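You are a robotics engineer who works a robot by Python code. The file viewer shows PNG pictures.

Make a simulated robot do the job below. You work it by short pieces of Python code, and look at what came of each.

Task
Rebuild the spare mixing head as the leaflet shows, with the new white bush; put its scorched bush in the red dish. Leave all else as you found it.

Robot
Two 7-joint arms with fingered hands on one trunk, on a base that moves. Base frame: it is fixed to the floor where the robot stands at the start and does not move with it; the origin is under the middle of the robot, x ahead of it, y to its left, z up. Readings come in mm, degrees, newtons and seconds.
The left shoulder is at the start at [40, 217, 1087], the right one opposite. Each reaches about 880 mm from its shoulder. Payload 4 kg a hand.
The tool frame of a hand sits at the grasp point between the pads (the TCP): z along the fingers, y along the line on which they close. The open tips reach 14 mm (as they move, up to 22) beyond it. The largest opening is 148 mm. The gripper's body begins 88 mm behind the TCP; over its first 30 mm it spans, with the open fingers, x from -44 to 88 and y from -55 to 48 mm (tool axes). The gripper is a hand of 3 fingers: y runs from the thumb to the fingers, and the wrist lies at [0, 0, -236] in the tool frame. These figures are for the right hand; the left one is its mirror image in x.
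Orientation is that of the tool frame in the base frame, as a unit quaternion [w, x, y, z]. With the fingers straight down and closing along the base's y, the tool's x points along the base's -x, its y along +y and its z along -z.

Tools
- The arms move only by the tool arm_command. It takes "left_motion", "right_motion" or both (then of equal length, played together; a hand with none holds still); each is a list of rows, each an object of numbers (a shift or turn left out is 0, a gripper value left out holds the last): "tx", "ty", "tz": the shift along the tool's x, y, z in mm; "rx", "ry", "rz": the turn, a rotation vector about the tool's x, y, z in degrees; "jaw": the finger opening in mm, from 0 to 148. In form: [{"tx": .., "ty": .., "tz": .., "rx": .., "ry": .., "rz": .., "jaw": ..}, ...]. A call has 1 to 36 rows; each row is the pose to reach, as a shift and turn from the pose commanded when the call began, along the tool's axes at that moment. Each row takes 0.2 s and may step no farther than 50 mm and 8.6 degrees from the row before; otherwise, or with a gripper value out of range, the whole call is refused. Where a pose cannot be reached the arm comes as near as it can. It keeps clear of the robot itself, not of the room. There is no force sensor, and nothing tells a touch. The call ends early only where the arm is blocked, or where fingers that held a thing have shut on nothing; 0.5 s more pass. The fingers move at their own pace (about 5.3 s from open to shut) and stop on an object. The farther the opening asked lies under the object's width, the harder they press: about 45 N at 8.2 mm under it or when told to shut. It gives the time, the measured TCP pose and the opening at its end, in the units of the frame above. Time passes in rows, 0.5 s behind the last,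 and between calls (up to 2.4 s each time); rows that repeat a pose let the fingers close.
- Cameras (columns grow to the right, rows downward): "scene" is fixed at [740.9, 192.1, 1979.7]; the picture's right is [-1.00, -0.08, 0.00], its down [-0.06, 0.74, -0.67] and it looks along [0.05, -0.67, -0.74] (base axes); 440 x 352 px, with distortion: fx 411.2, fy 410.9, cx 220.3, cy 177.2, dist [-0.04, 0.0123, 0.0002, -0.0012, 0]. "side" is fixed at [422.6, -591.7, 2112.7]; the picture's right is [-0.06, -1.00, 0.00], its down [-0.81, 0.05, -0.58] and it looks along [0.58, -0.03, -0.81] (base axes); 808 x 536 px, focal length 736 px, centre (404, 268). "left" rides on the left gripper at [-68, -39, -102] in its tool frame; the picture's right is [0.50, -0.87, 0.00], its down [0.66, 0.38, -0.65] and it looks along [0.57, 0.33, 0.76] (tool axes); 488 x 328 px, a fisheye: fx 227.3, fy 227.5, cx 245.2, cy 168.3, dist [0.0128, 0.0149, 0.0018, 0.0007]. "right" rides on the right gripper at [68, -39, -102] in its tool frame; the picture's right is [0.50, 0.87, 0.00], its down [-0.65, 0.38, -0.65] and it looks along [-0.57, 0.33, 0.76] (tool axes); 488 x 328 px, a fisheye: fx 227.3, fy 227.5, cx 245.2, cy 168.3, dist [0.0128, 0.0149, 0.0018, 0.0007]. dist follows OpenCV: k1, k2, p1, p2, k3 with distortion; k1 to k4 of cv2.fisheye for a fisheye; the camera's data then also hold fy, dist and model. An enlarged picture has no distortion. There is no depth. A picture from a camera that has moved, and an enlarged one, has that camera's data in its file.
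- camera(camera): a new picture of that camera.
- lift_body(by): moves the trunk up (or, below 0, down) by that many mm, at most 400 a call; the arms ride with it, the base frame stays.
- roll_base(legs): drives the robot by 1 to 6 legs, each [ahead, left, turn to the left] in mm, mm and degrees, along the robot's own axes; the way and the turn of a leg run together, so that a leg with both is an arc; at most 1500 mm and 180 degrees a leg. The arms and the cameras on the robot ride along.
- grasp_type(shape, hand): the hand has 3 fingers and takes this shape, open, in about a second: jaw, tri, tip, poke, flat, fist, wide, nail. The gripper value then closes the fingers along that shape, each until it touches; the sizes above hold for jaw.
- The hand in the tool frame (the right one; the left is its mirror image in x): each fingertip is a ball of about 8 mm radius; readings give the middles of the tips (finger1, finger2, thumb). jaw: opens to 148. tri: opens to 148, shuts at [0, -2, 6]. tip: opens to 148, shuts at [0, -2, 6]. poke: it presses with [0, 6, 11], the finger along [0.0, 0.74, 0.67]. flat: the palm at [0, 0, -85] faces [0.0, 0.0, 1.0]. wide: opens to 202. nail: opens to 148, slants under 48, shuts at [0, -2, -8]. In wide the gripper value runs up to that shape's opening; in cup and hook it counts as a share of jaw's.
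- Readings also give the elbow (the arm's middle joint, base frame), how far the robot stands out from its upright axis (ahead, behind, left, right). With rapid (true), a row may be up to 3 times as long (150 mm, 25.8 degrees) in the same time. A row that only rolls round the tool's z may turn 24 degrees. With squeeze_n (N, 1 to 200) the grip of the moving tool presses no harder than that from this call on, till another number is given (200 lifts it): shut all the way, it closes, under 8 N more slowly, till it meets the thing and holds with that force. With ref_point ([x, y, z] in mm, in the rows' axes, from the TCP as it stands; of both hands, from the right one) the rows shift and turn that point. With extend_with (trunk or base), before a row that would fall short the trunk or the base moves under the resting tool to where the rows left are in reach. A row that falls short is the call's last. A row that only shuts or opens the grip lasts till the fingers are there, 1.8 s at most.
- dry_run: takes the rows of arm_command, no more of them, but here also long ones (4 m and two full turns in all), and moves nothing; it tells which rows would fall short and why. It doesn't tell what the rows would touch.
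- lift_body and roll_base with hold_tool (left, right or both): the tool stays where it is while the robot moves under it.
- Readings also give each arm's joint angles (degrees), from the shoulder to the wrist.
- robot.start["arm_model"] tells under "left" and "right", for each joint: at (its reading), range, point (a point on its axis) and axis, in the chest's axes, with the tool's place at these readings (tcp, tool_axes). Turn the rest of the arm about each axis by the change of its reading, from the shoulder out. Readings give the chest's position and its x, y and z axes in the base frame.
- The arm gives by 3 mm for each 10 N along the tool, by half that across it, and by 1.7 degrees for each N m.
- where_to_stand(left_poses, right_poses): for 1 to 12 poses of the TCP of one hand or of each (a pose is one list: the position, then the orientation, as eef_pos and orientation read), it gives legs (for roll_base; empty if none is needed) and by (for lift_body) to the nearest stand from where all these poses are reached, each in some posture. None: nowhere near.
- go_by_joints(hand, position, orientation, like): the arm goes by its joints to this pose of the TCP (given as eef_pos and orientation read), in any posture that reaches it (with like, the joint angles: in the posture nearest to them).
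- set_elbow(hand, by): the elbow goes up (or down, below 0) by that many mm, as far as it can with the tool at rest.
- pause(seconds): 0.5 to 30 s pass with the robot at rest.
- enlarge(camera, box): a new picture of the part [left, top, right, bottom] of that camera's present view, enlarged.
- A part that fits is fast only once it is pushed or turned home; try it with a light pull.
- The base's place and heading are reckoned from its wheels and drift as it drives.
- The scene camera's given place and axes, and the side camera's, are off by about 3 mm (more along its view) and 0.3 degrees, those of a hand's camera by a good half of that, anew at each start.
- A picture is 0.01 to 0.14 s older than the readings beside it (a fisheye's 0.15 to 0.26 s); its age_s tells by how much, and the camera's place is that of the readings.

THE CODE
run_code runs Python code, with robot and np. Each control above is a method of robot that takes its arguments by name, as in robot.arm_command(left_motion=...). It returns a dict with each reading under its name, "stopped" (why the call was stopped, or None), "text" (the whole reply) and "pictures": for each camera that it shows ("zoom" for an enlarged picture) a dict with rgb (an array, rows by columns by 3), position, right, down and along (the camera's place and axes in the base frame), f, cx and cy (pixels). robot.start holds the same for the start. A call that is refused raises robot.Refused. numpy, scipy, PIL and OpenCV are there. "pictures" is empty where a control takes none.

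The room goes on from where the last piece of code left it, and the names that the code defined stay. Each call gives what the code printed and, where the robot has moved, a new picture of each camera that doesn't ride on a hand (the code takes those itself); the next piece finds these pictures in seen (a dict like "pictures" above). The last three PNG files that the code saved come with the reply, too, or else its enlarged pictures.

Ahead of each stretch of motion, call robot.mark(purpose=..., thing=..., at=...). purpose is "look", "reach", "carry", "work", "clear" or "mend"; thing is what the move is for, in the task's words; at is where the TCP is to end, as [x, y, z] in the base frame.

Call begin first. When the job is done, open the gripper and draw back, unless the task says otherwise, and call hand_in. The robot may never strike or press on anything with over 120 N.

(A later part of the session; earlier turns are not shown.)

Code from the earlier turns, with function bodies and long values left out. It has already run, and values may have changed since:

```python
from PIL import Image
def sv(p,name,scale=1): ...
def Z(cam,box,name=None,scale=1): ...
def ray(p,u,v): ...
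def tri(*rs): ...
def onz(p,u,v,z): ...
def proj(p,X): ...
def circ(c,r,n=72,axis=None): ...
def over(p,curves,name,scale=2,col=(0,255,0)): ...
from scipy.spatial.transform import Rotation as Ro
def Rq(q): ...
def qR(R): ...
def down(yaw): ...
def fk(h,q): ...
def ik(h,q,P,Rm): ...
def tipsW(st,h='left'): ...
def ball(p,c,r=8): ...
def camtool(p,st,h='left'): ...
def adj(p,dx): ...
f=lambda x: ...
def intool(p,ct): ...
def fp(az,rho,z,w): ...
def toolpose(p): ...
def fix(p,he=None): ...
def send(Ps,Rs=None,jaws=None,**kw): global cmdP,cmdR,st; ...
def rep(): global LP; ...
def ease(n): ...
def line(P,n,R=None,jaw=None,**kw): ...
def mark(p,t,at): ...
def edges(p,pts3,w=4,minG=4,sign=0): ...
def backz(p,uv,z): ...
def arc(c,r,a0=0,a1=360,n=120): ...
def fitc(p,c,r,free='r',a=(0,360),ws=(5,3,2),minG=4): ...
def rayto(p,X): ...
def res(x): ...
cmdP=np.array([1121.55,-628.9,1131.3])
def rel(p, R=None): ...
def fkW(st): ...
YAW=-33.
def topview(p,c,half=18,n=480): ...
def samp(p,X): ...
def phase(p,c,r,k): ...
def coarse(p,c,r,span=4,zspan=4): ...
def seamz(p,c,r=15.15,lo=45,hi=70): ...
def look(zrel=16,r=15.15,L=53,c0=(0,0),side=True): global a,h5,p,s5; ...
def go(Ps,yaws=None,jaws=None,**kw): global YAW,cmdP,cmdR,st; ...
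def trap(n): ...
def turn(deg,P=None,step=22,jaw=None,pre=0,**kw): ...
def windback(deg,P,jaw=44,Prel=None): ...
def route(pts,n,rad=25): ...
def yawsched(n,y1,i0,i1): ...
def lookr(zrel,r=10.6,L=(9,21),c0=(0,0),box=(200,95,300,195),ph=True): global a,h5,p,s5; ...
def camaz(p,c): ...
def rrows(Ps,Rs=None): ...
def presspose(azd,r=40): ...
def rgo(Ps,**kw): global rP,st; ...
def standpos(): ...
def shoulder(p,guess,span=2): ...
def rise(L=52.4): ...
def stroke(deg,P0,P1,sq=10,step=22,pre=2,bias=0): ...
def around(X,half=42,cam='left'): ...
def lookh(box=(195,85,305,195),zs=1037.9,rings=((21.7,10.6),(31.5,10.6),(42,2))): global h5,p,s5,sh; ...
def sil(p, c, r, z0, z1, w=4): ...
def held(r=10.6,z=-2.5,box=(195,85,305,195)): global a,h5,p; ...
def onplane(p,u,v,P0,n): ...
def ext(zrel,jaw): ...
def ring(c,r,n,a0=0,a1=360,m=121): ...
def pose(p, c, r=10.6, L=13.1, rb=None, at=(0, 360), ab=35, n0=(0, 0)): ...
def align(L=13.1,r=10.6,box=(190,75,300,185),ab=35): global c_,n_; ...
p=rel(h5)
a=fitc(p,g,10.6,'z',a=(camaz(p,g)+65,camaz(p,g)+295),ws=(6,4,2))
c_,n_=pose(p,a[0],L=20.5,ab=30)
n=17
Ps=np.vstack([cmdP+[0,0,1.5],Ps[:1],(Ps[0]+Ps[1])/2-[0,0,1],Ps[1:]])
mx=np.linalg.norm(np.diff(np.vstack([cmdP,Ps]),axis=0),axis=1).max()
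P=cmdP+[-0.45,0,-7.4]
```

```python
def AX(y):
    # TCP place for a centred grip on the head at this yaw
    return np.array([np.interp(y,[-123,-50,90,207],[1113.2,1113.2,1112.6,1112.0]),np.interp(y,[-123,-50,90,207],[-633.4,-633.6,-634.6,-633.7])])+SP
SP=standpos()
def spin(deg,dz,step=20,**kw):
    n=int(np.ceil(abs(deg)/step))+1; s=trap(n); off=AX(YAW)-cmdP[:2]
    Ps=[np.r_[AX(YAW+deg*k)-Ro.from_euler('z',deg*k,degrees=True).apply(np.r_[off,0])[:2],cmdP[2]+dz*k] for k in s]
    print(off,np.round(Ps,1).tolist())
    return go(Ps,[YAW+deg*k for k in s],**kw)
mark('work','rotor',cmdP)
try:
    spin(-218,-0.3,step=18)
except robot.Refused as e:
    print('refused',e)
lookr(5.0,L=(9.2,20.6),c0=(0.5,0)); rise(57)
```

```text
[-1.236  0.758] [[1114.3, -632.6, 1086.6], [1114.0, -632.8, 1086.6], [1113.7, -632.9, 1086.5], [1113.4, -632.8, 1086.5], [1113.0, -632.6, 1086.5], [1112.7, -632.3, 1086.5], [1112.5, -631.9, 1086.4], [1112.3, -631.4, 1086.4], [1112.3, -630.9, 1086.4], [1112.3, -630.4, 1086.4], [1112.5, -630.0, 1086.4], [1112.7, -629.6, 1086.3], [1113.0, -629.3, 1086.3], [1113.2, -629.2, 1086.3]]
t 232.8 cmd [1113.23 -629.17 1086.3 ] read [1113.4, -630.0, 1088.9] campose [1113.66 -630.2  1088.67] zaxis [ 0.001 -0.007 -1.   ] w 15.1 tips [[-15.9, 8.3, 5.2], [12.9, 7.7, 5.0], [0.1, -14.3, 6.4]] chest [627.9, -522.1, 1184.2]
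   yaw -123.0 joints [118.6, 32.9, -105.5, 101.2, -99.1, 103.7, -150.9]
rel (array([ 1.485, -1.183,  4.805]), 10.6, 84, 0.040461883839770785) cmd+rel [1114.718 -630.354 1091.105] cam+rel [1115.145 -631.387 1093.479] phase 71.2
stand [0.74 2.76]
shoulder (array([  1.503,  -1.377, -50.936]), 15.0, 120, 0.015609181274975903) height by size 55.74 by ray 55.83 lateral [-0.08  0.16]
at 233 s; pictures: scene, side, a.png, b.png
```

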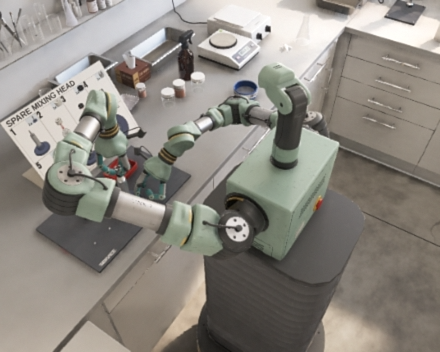

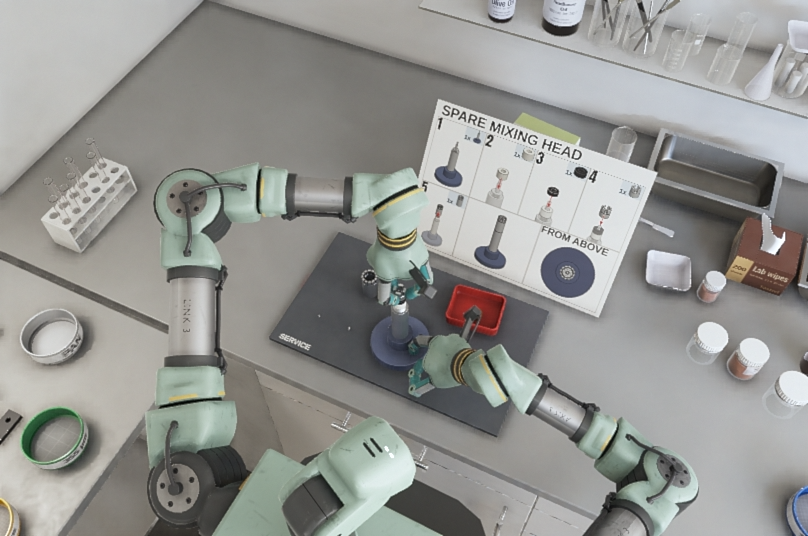

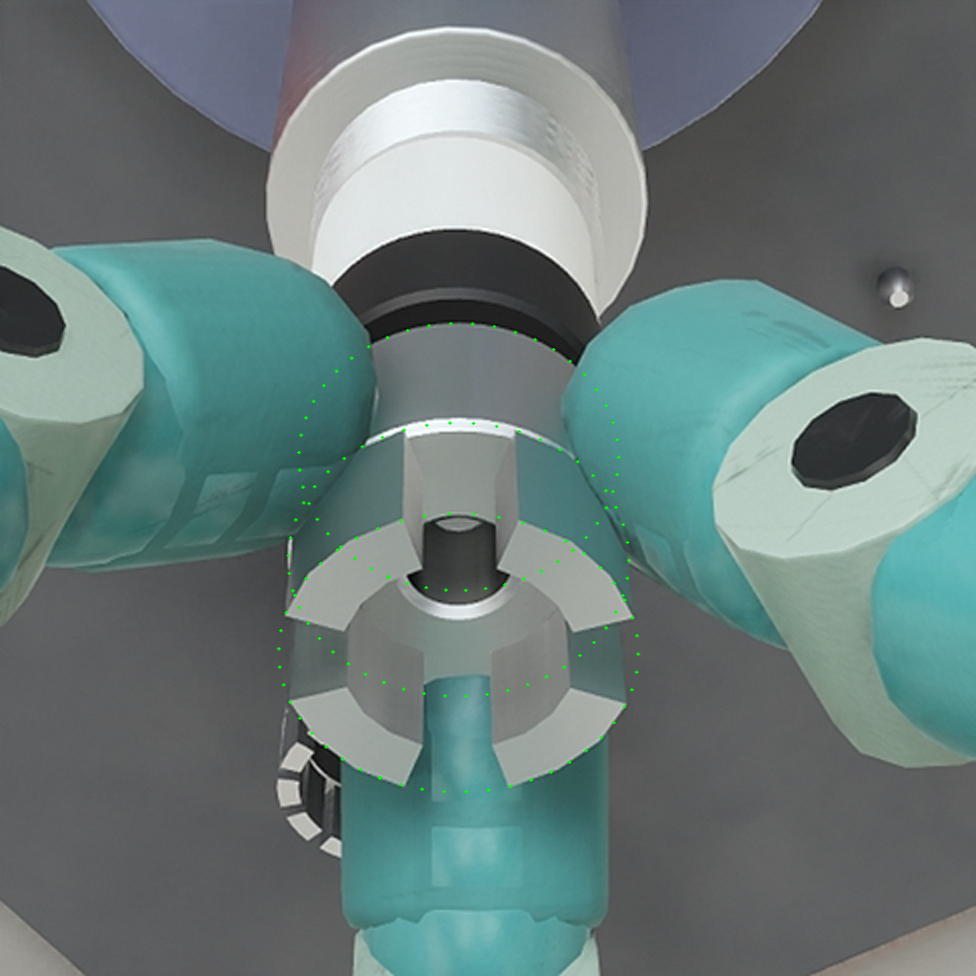

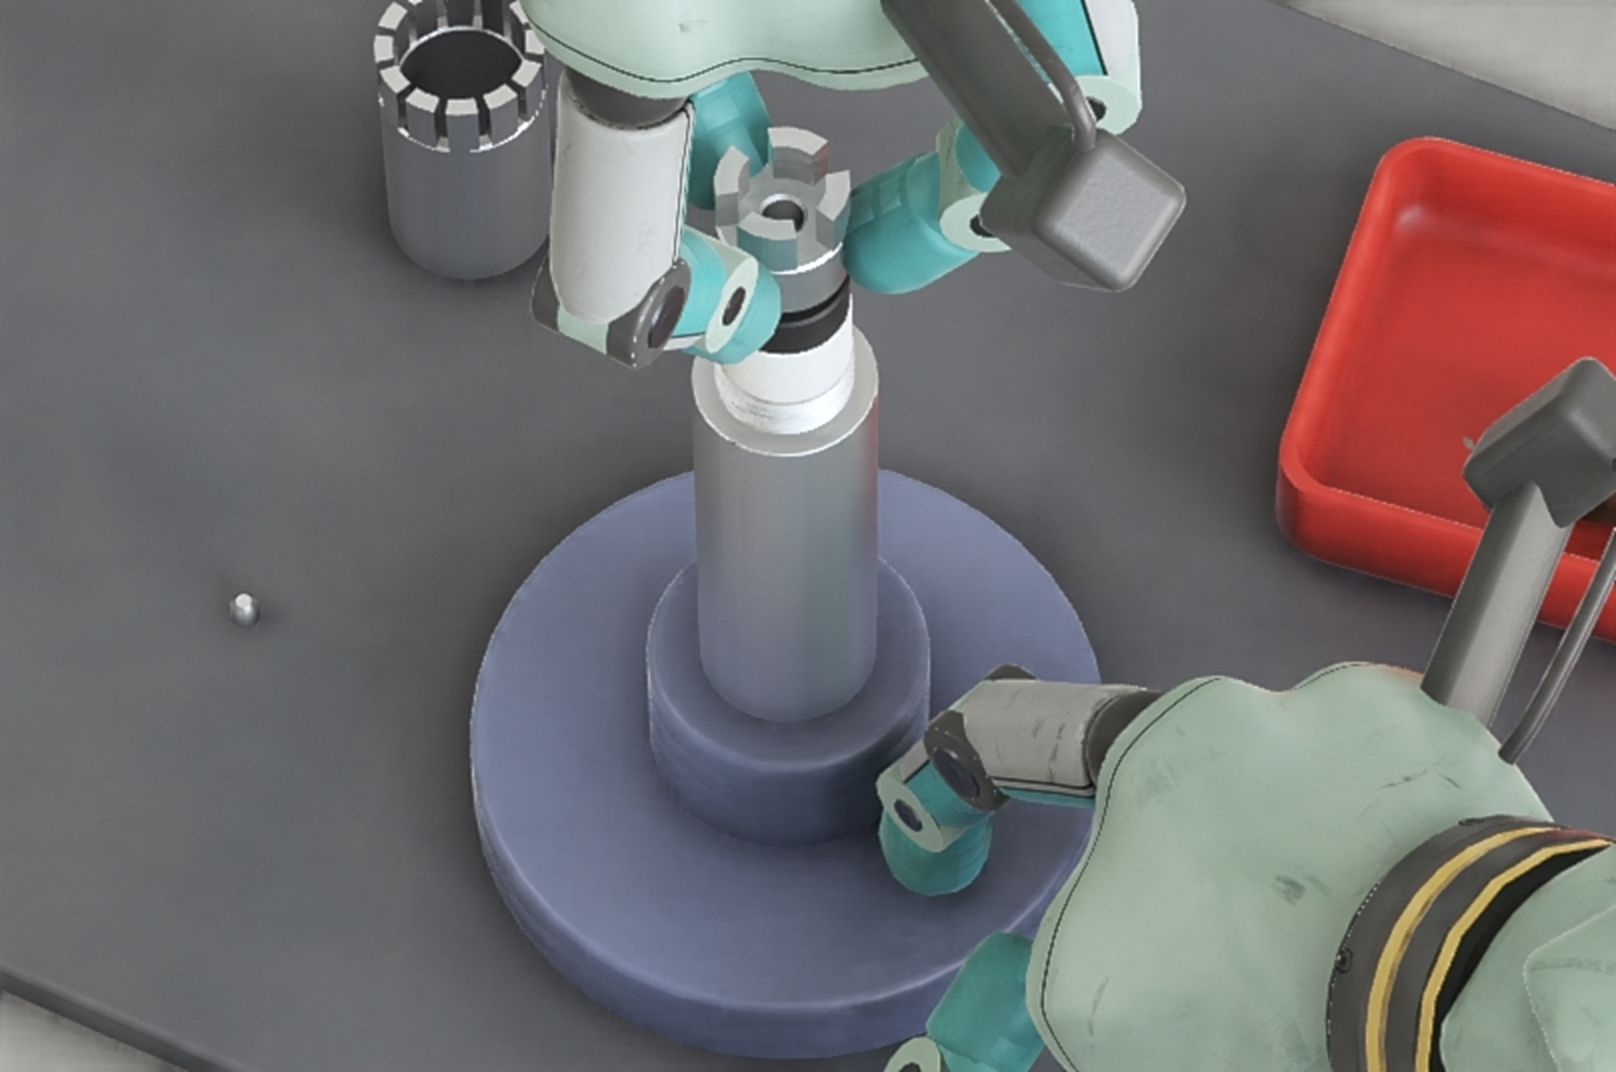

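```python
SP=standpos()
mark('work','rotor',np.r_[AX(207),1086])
windback(330,np.r_[AX(207),1086.2],jaw=34,Prel=cmdP+[0,0,0.8])
lookr(7,L=(9.2,20.6)); h_=rise(55.8); Image.open('a.png').save('c.png')
assert np.linalg.norm(a[0][:2]-[1,0])<2 and 5<a[0][2]<9 and abs(h_-55.8)<1
stroke(-330,cmdP,np.r_[AX(-123),cmdP[2]-0.92],bias=-0.3)
lookr(7,L=(9.2,20.6)); h_=rise(55)
```

```text
t 237.8 cmd [1112.74 -630.94 1086.2 ] read [1112.3, -631.2, 1086.1] campose [1114.35 -631.22 1086.43] zaxis [ 0.    -0.001 -1.   ] w 33.1 tips [[-22.1, 12.7, 6.0], [21.6, 12.2, 5.8], [0.3, -25.3, 6.0]] chest [630.0, -522.1, 1183.6]
   yaw 207.0 joints [98.9, 32.9, -76.8, 101.1, -128.9, 134.5, 167.9]
rel (array([ 0.925, -1.637,  7.227]), 10.6, 80, 0.04294661621944407) cmd+rel [1113.665 -632.577 1093.427] cam+rel [1115.277 -632.854 1093.654] phase 71.9
stand [0.52 2.63]
shoulder (array([  0.956,  -1.761, -48.54 ]), 15.0, 120, 0.016010403300190212) height by size 55.77 by ray 55.73 lateral [0.   0.12]
t 242.8 cmd [1113.94 -630.64 1084.98] read [1113.3, -631.5, 1084.1] campose [1113.13 -630.97 1085.37] zaxis [-0.    -0.004 -1.   ] w 14.5 tips [[-15.0, 6.5, 6.6], [12.7, 7.0, 4.7], [-0.1, -15.1, 6.1]] chest [628.7, -521.0, 1184.5]
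   yaw -123.0 joints [118.8, 32.6, -106.6, 101.3, -98.6, 102.5, -150.7]
rel (array([ 0.911, -0.577,  8.247]), 10.6, 89, 0.05181705493833633) cmd+rel [1114.851 -631.217 1093.227] cam+rel [1114.042 -631.548 1093.615] phase 8.8
stand [0.68 3.08]
shoulder (array([  1.019,  -0.608, -46.741]), 15.0, 120, 0.027976876594725475) height by size 54.99 by ray 54.89 lateral [-0.04  0.07]
at 243 s; pictures: scene, side, c.png, a.png, b.png
```

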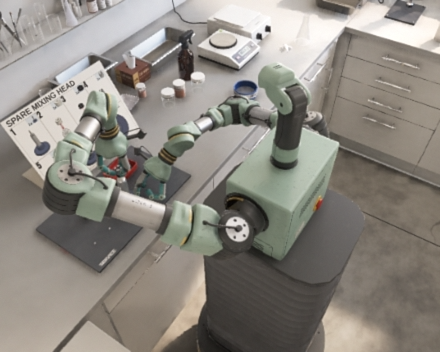

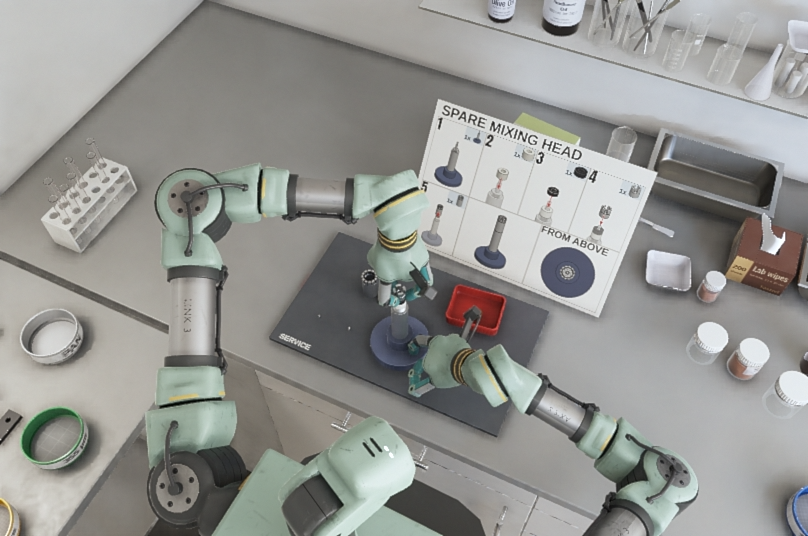

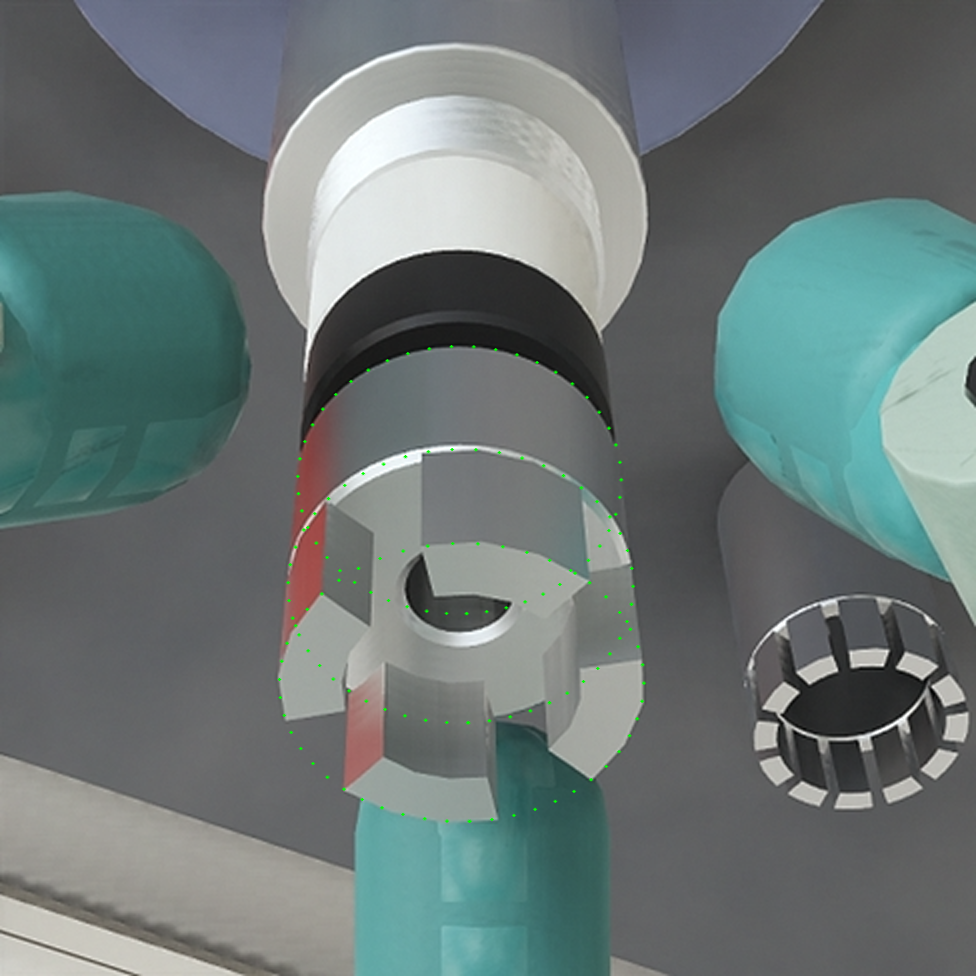

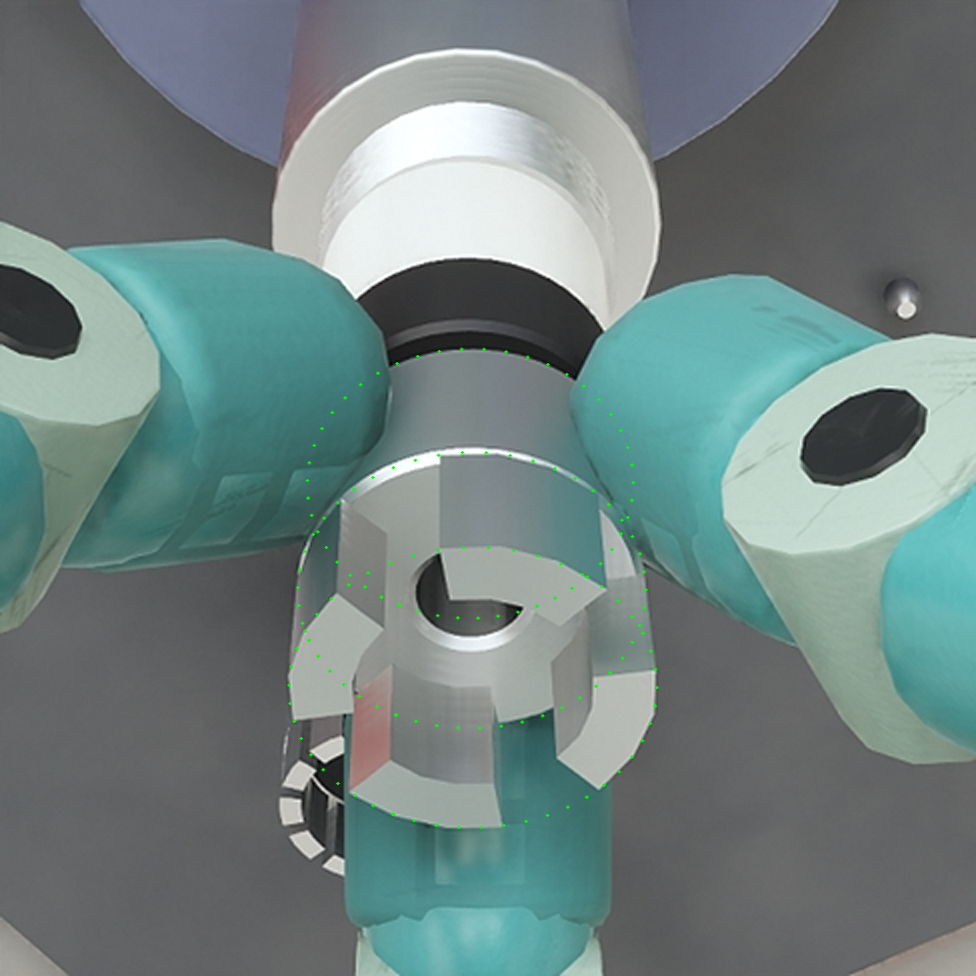

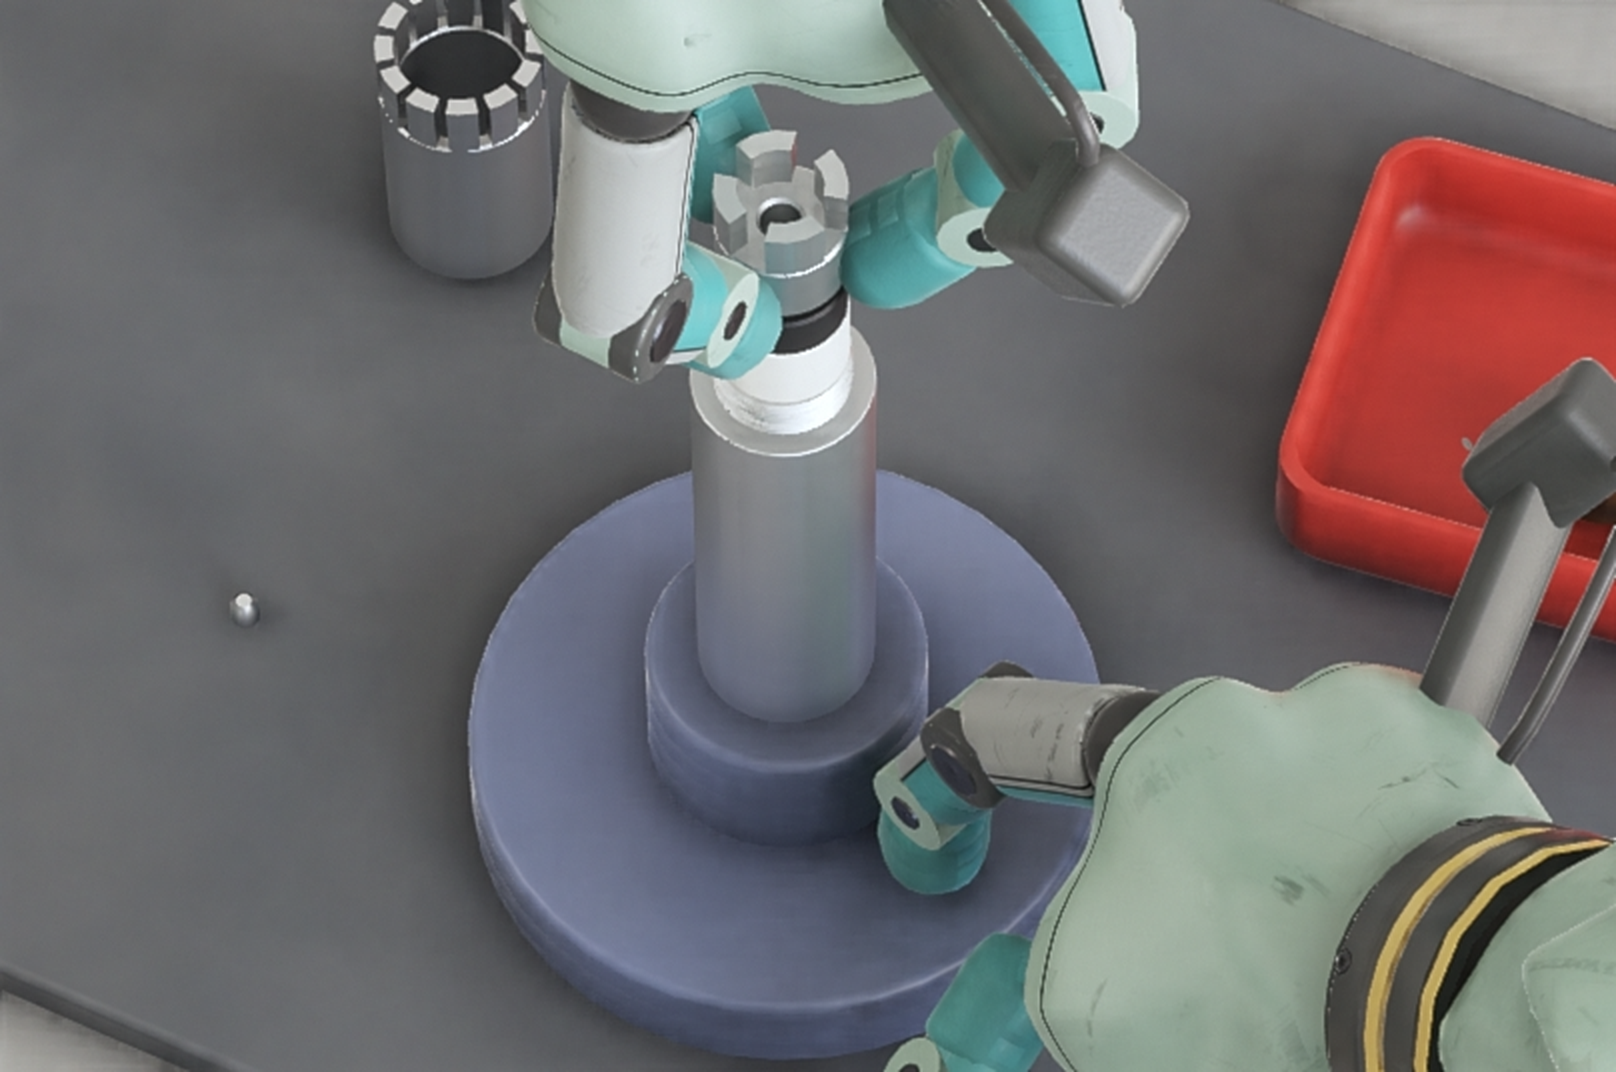

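```python
for i in range(2):
    SP=standpos(); z=1037.8+h_-7
    mark('work','rotor',np.r_[AX(207),z])
    windback(330,np.r_[AX(207)+[0,-0.5],z],jaw=34)
    stroke(-330,cmdP,np.r_[AX(-123)+[0,-0.3],z-0.92],bias=0)
    h0=h_
    lookr(7.5,L=(9.2,20.6)); h_=rise(h0-0.9)
    assert 0.6<h0-h_<1.25
```

```text
t 247.8 cmd [1112.68 -631.12 1085.69] read [1113.5, -632.2, 1085.7] campose [1113.1  -632.12 1085.1 ] zaxis [ 0.003  0.    -1.   ] w 32.8 tips [[-22.3, 12.0, 5.6], [21.1, 12.6, 5.9], [-0.2, -24.4, 6.1]] chest [629.2, -521.2, 1184.3]
   yaw 207.0 joints [99.7, 32.9, -78.1, 101.2, -127.4, 132.7, 169.5]
t 252.8 cmd [1113.88 -630.62 1084.77] read [1113.4, -632.8, 1084.7] campose [1114.16 -631.6  1083.19] zaxis [ 0.003 -0.001 -1.   ] w 14.7 tips [[-14.3, 7.0, 5.3], [13.0, 8.2, 6.3], [-0.2, -15.0, 5.7]] chest [629.1, -521.4, 1184.3]
   yaw -123.0 joints [119.0, 32.4, -107.0, 101.3, -98.4, 102.3, -150.5]
rel (array([1.032, 0.188, 7.7  ]), 10.6, 78, 0.042917997575899314) cmd+rel [1114.912 -630.432 1092.473] cam+rel [1115.193 -631.407 1090.891] phase 39.5
stand [0.82 2.99]
shoulder (array([  1.146,   0.138, -46.329]), 15.0, 120, 0.028130232800927857) height by size 54.03 by ray 53.94 lateral [-0.05  0.09]
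t 257.7 cmd [1112.82 -631.21 1084.74] read [1113.9, -631.8, 1085.0] campose [1114.33 -632.74 1084.44] zaxis [ 0.003 -0.    -1.   ] w 34.3 tips [[-21.8, 11.4, 5.8], [21.6, 11.9, 6.6], [0.0, -25.4, 5.1]] chest [629.0, -521.0, 1184.8]
   yaw 207.0 joints [100.1, 33.0, -78.9, 101.1, -126.5, 131.7, 169.6]
t 262.9 cmd [1114.02 -630.71 1083.82] read [1114.1, -630.7, 1083.5] campose [1114.32 -631.25 1083.5 ] zaxis [-0.002 -0.003 -1.   ] w 15.7 tips [[-15.3, 7.7, 4.9], [13.4, 7.6, 5.0], [0.1, -14.2, 6.6]] chest [628.6, -520.8, 1184.8]
   yaw -123.0 joints [118.9, 32.4, -107.1, 101.2, -98.2, 102.1, -150.4]
rel (array([ 0.951, -0.089,  7.448]), 10.6, 84, 0.03640808842407317) cmd+rel [1114.971 -630.799 1091.269] cam+rel [1115.274 -631.337 1090.951] phase 68.0
stand [0.88 2.96]
shoulder (array([  0.875,  -0.206, -45.465]), 15.0, 120, 0.02951372386056228) height by size 52.91 by ray 53.06 lateral [-0.03  0.06]
at 263 s; pictures: scene, side, a.png, b.png
```

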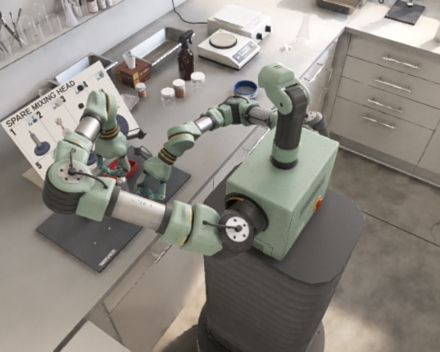

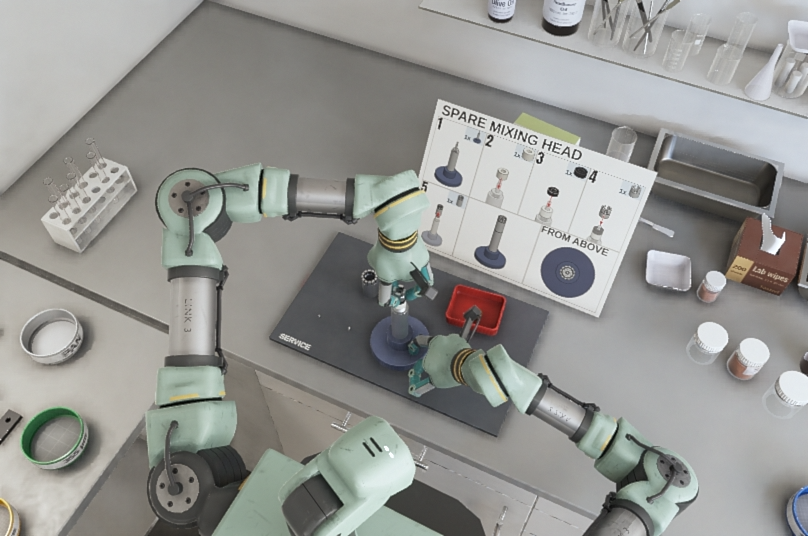

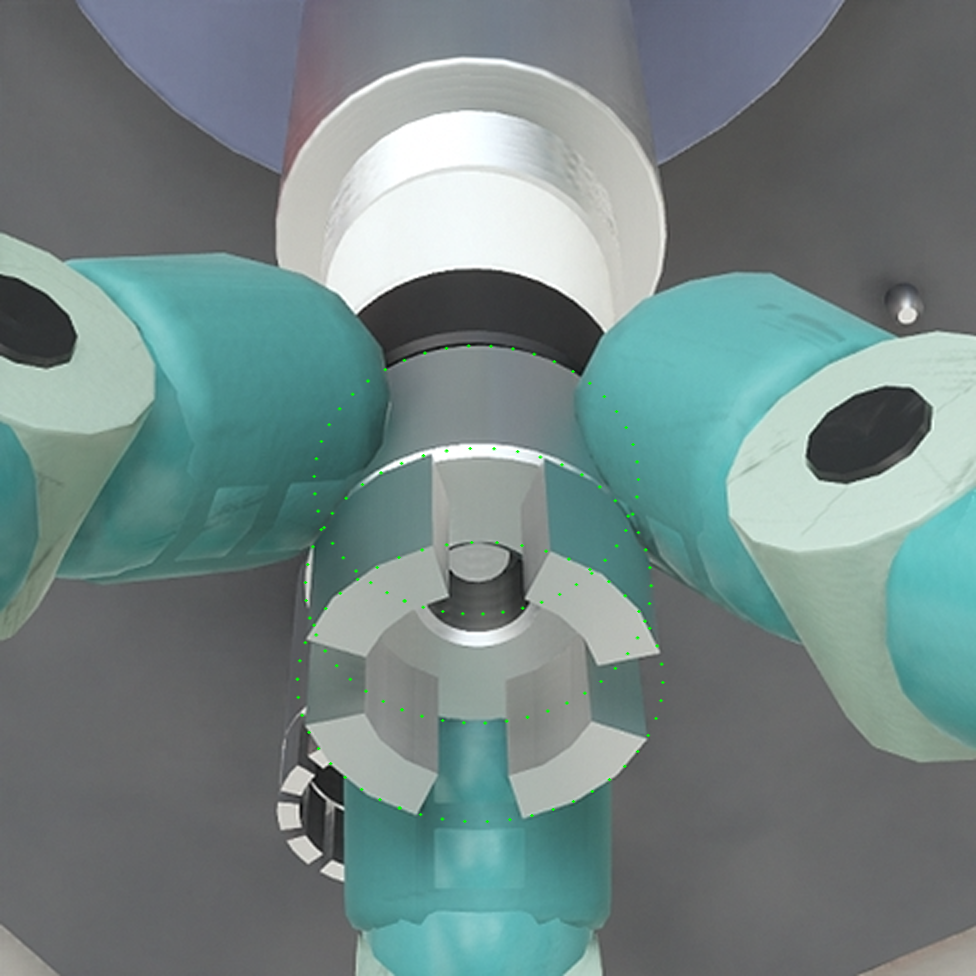

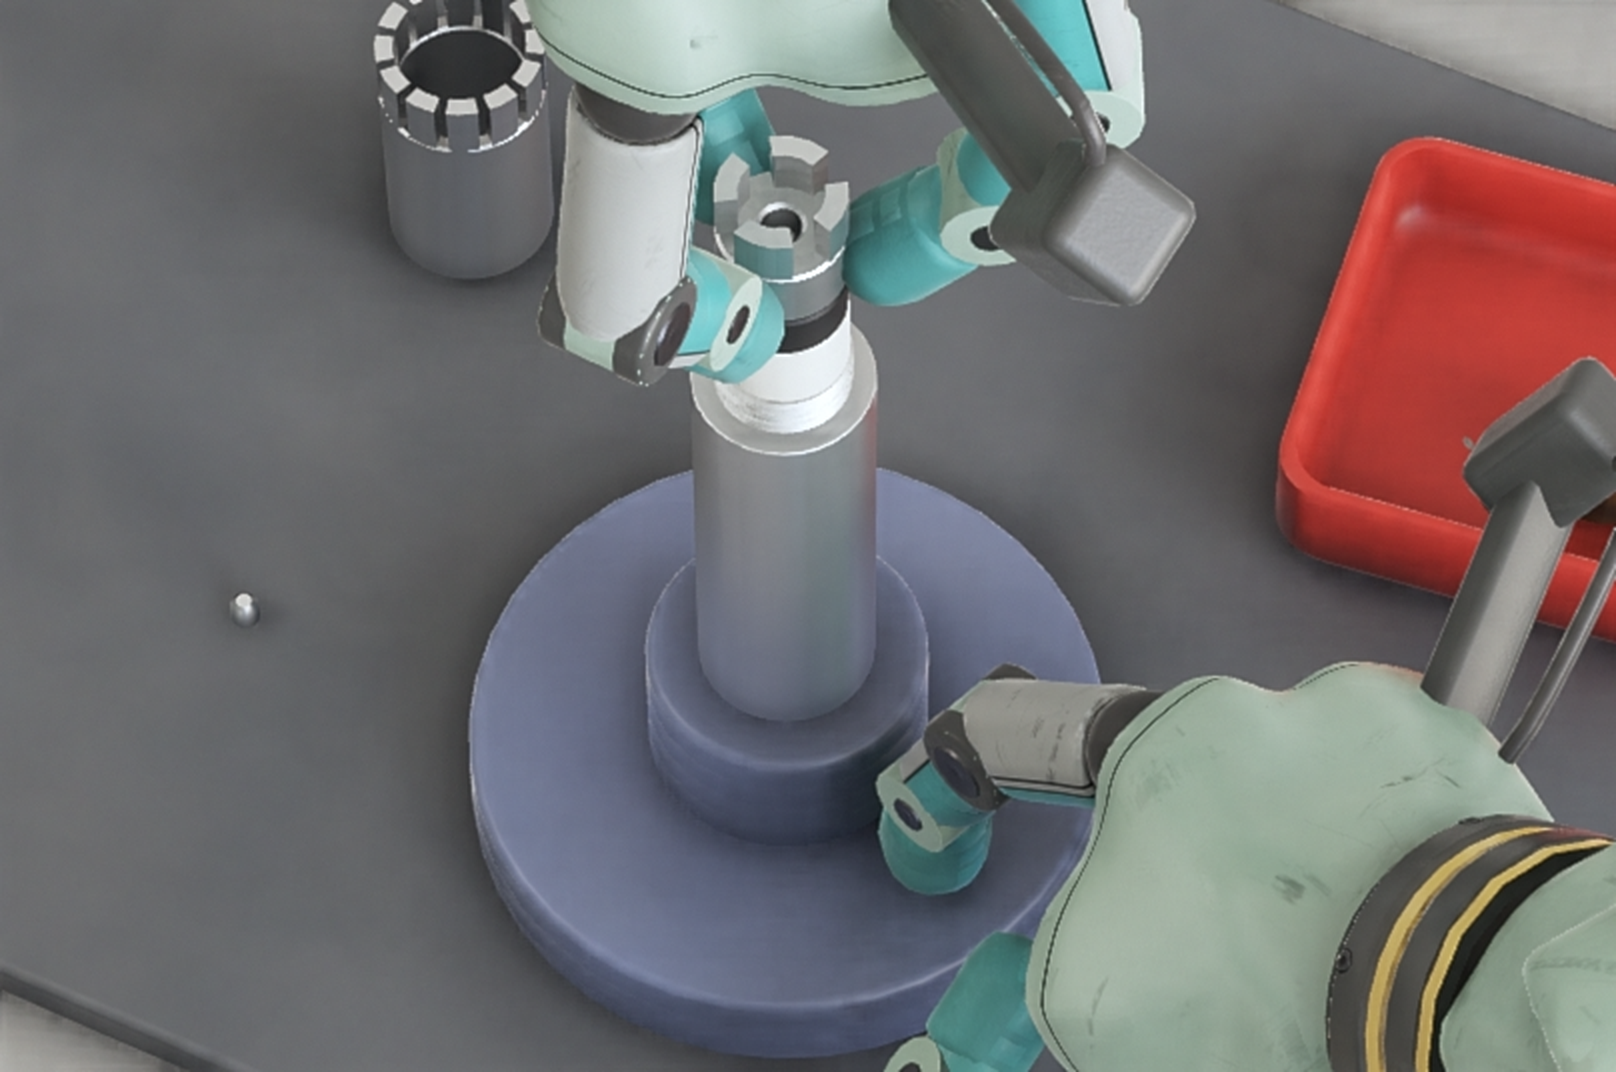

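```python
SP=standpos(); z=1037.8+h_-7
mark('work','rotor',np.r_[AX(207),z])
windback(330,np.r_[AX(207)+[0,-0.5],z],jaw=34)
lookr(7.5,L=(9.2,20.6)); h_=rise(53); PH0=phase(p,a[0],9.2,4)
stroke(-215,cmdP,np.r_[AX(-8),z-0.6],bias=0,step=18)
lookr(7.5,L=(9.2,20.6)); h_=rise(52.5); print('expected phase',(PH0-215)%90)
```

```text
t 267.8 cmd [1112.88 -631.24 1083.86] read [1114.6, -631.8, 1084.3] campose [1114.57 -631.03 1084.49] zaxis [ 0.003  0.    -1.   ] w 35.0 tips [[-21.4, 12.2, 6.0], [21.3, 11.5, 6.9], [-0.3, -25.1, 5.6]] chest [629.1, -520.9, 1185.1]
   yaw 207.0 joints [100.3, 33.2, -79.4, 101.4, -126.0, 131.0, 170.1]
rel (array([ 1.214, -1.184,  6.828]), 10.6, 82, 0.04154073704225958) cmd+rel [1114.094 -632.424 1090.686] cam+rel [1115.781 -632.209 1091.321] phase 68.7
stand [0.76 2.75]
shoulder (array([  1.121,  -1.227, -46.098]), 15.0, 120, 0.02980231766876873) height by size 52.93 by ray 53.03 lateral [0.   0.05]
t 272.3 cmd [1113.9  -630.94 1083.26] read [1113.7, -632.3, 1082.5] campose [1113.16 -631.22 1081.66] zaxis [-0.002  0.001 -1.   ] w 17.4 tips [[-13.2, 9.0, 6.2], [13.5, 7.5, 4.7], [0.5, -16.4, 5.4]] chest [628.6, -521.2, 1185.1]
   yaw -8.0 joints [115.0, 33.1, -101.3, 101.2, -103.6, 107.6, -36.3]
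rel (array([-1.24 ,  0.876,  7.416]), 10.6, 78, 0.035872534474196804) cmd+rel [1112.66  -630.064 1090.674] cam+rel [1111.924 -630.347 1089.079] phase 39.7
stand [0.74 3.01]
shoulder (array([ -1.248,   0.957, -45.368]), 15.0, 120, 0.015434015168412252) height by size 52.78 by ray 52.72 lateral [-0.04 -0.05]
expected phase 33.71649038094239
at 272 s; pictures: scene, side, a.png, b.png
```

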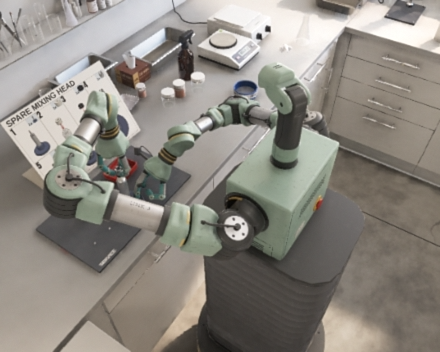

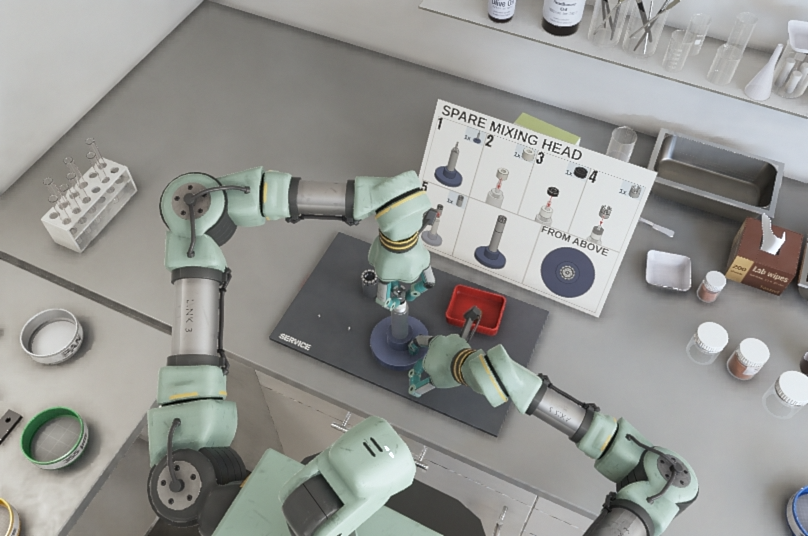

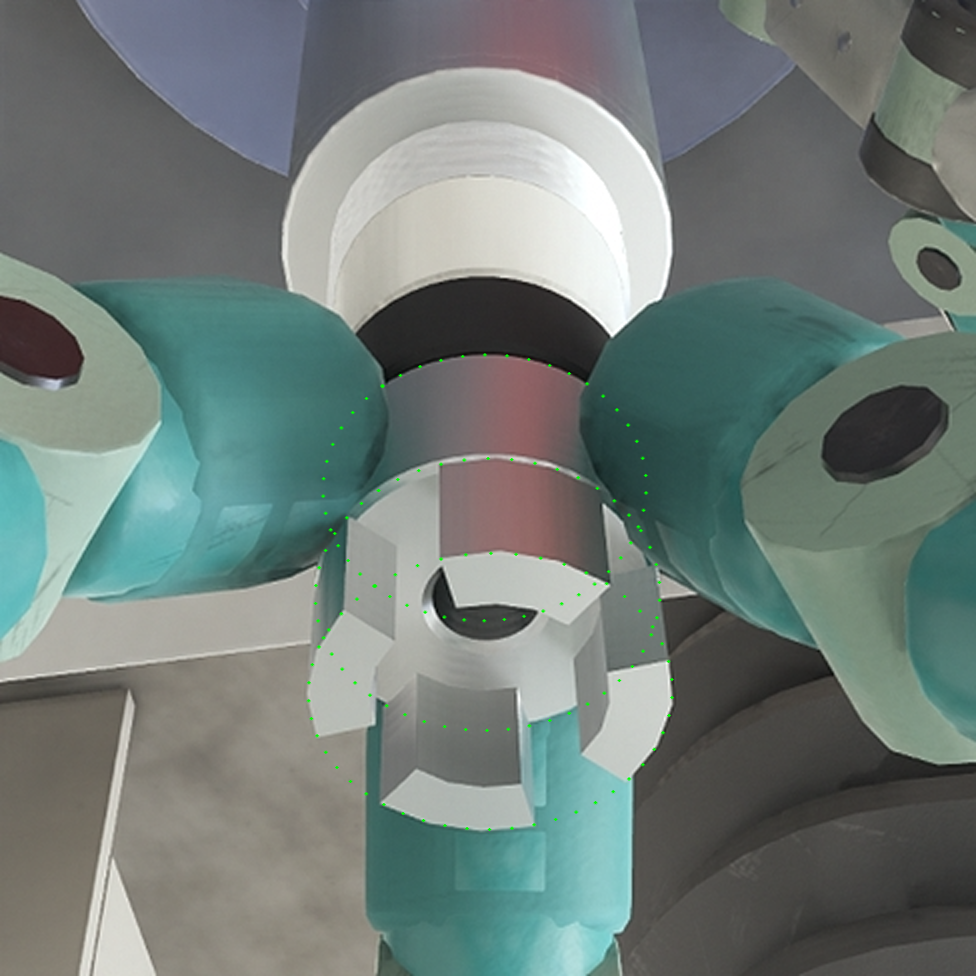

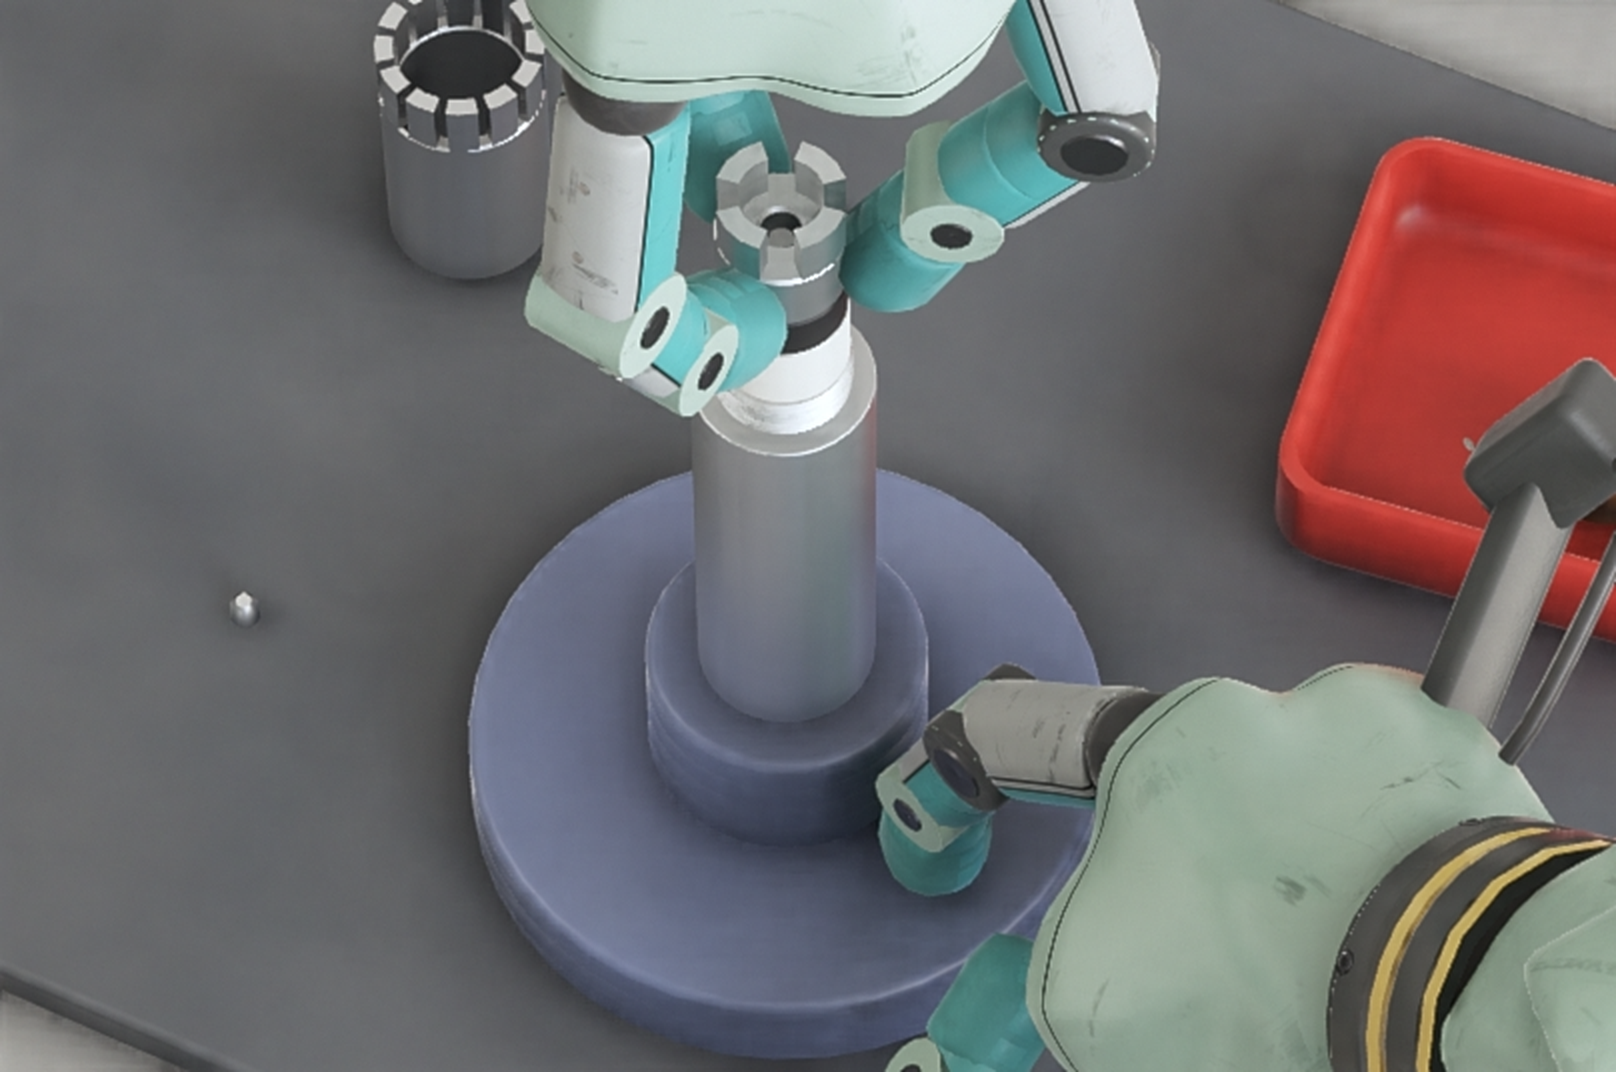

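```python
PH0=phase(p,a[0],9.2,4)
stroke(-25,cmdP,np.r_[AX(-33),cmdP[2]],sq=18,step=9,pre=2)
lookr(7.5,L=(9.2,20.6),c0=(-.5,.8)); h_=rise(52.5); print('before',PH0,'free would be',(PH0-25)%90)
```

```text
t 274.0 cmd [1114.01 -630.76 1083.26] read [1114.0, -631.5, 1083.7] campose [1113.42 -632.21 1083.17] zaxis [-0.001  0.    -1.   ] w 17.4 tips [[-11.8, 8.1, 5.2], [14.2, 5.5, 6.4], [0.1, -15.3, 4.5]] chest [627.9, -521.8, 1185.1]
   yaw -33.0 joints [116.0, 33.0, -102.9, 101.1, -102.3, 106.1, -60.9]
rel (array([-1.425,  1.333,  7.42 ]), 10.6, 73, 0.0502742305525139) cmd+rel [1112.582 -629.429 1090.678] cam+rel [1111.998 -630.878 1090.586] phase 24.2
stand [1.13 3.22]
shoulder (array([ -1.451,   1.576, -45.507]), 15.0, 120, 0.015684694635202057) height by size 52.93 by ray 52.67 lateral [-0.08 -0.05]
before 39.69779171723503 free would be 14.697791717235027
at 274 s; pictures: scene, side, a.png, b.png
```

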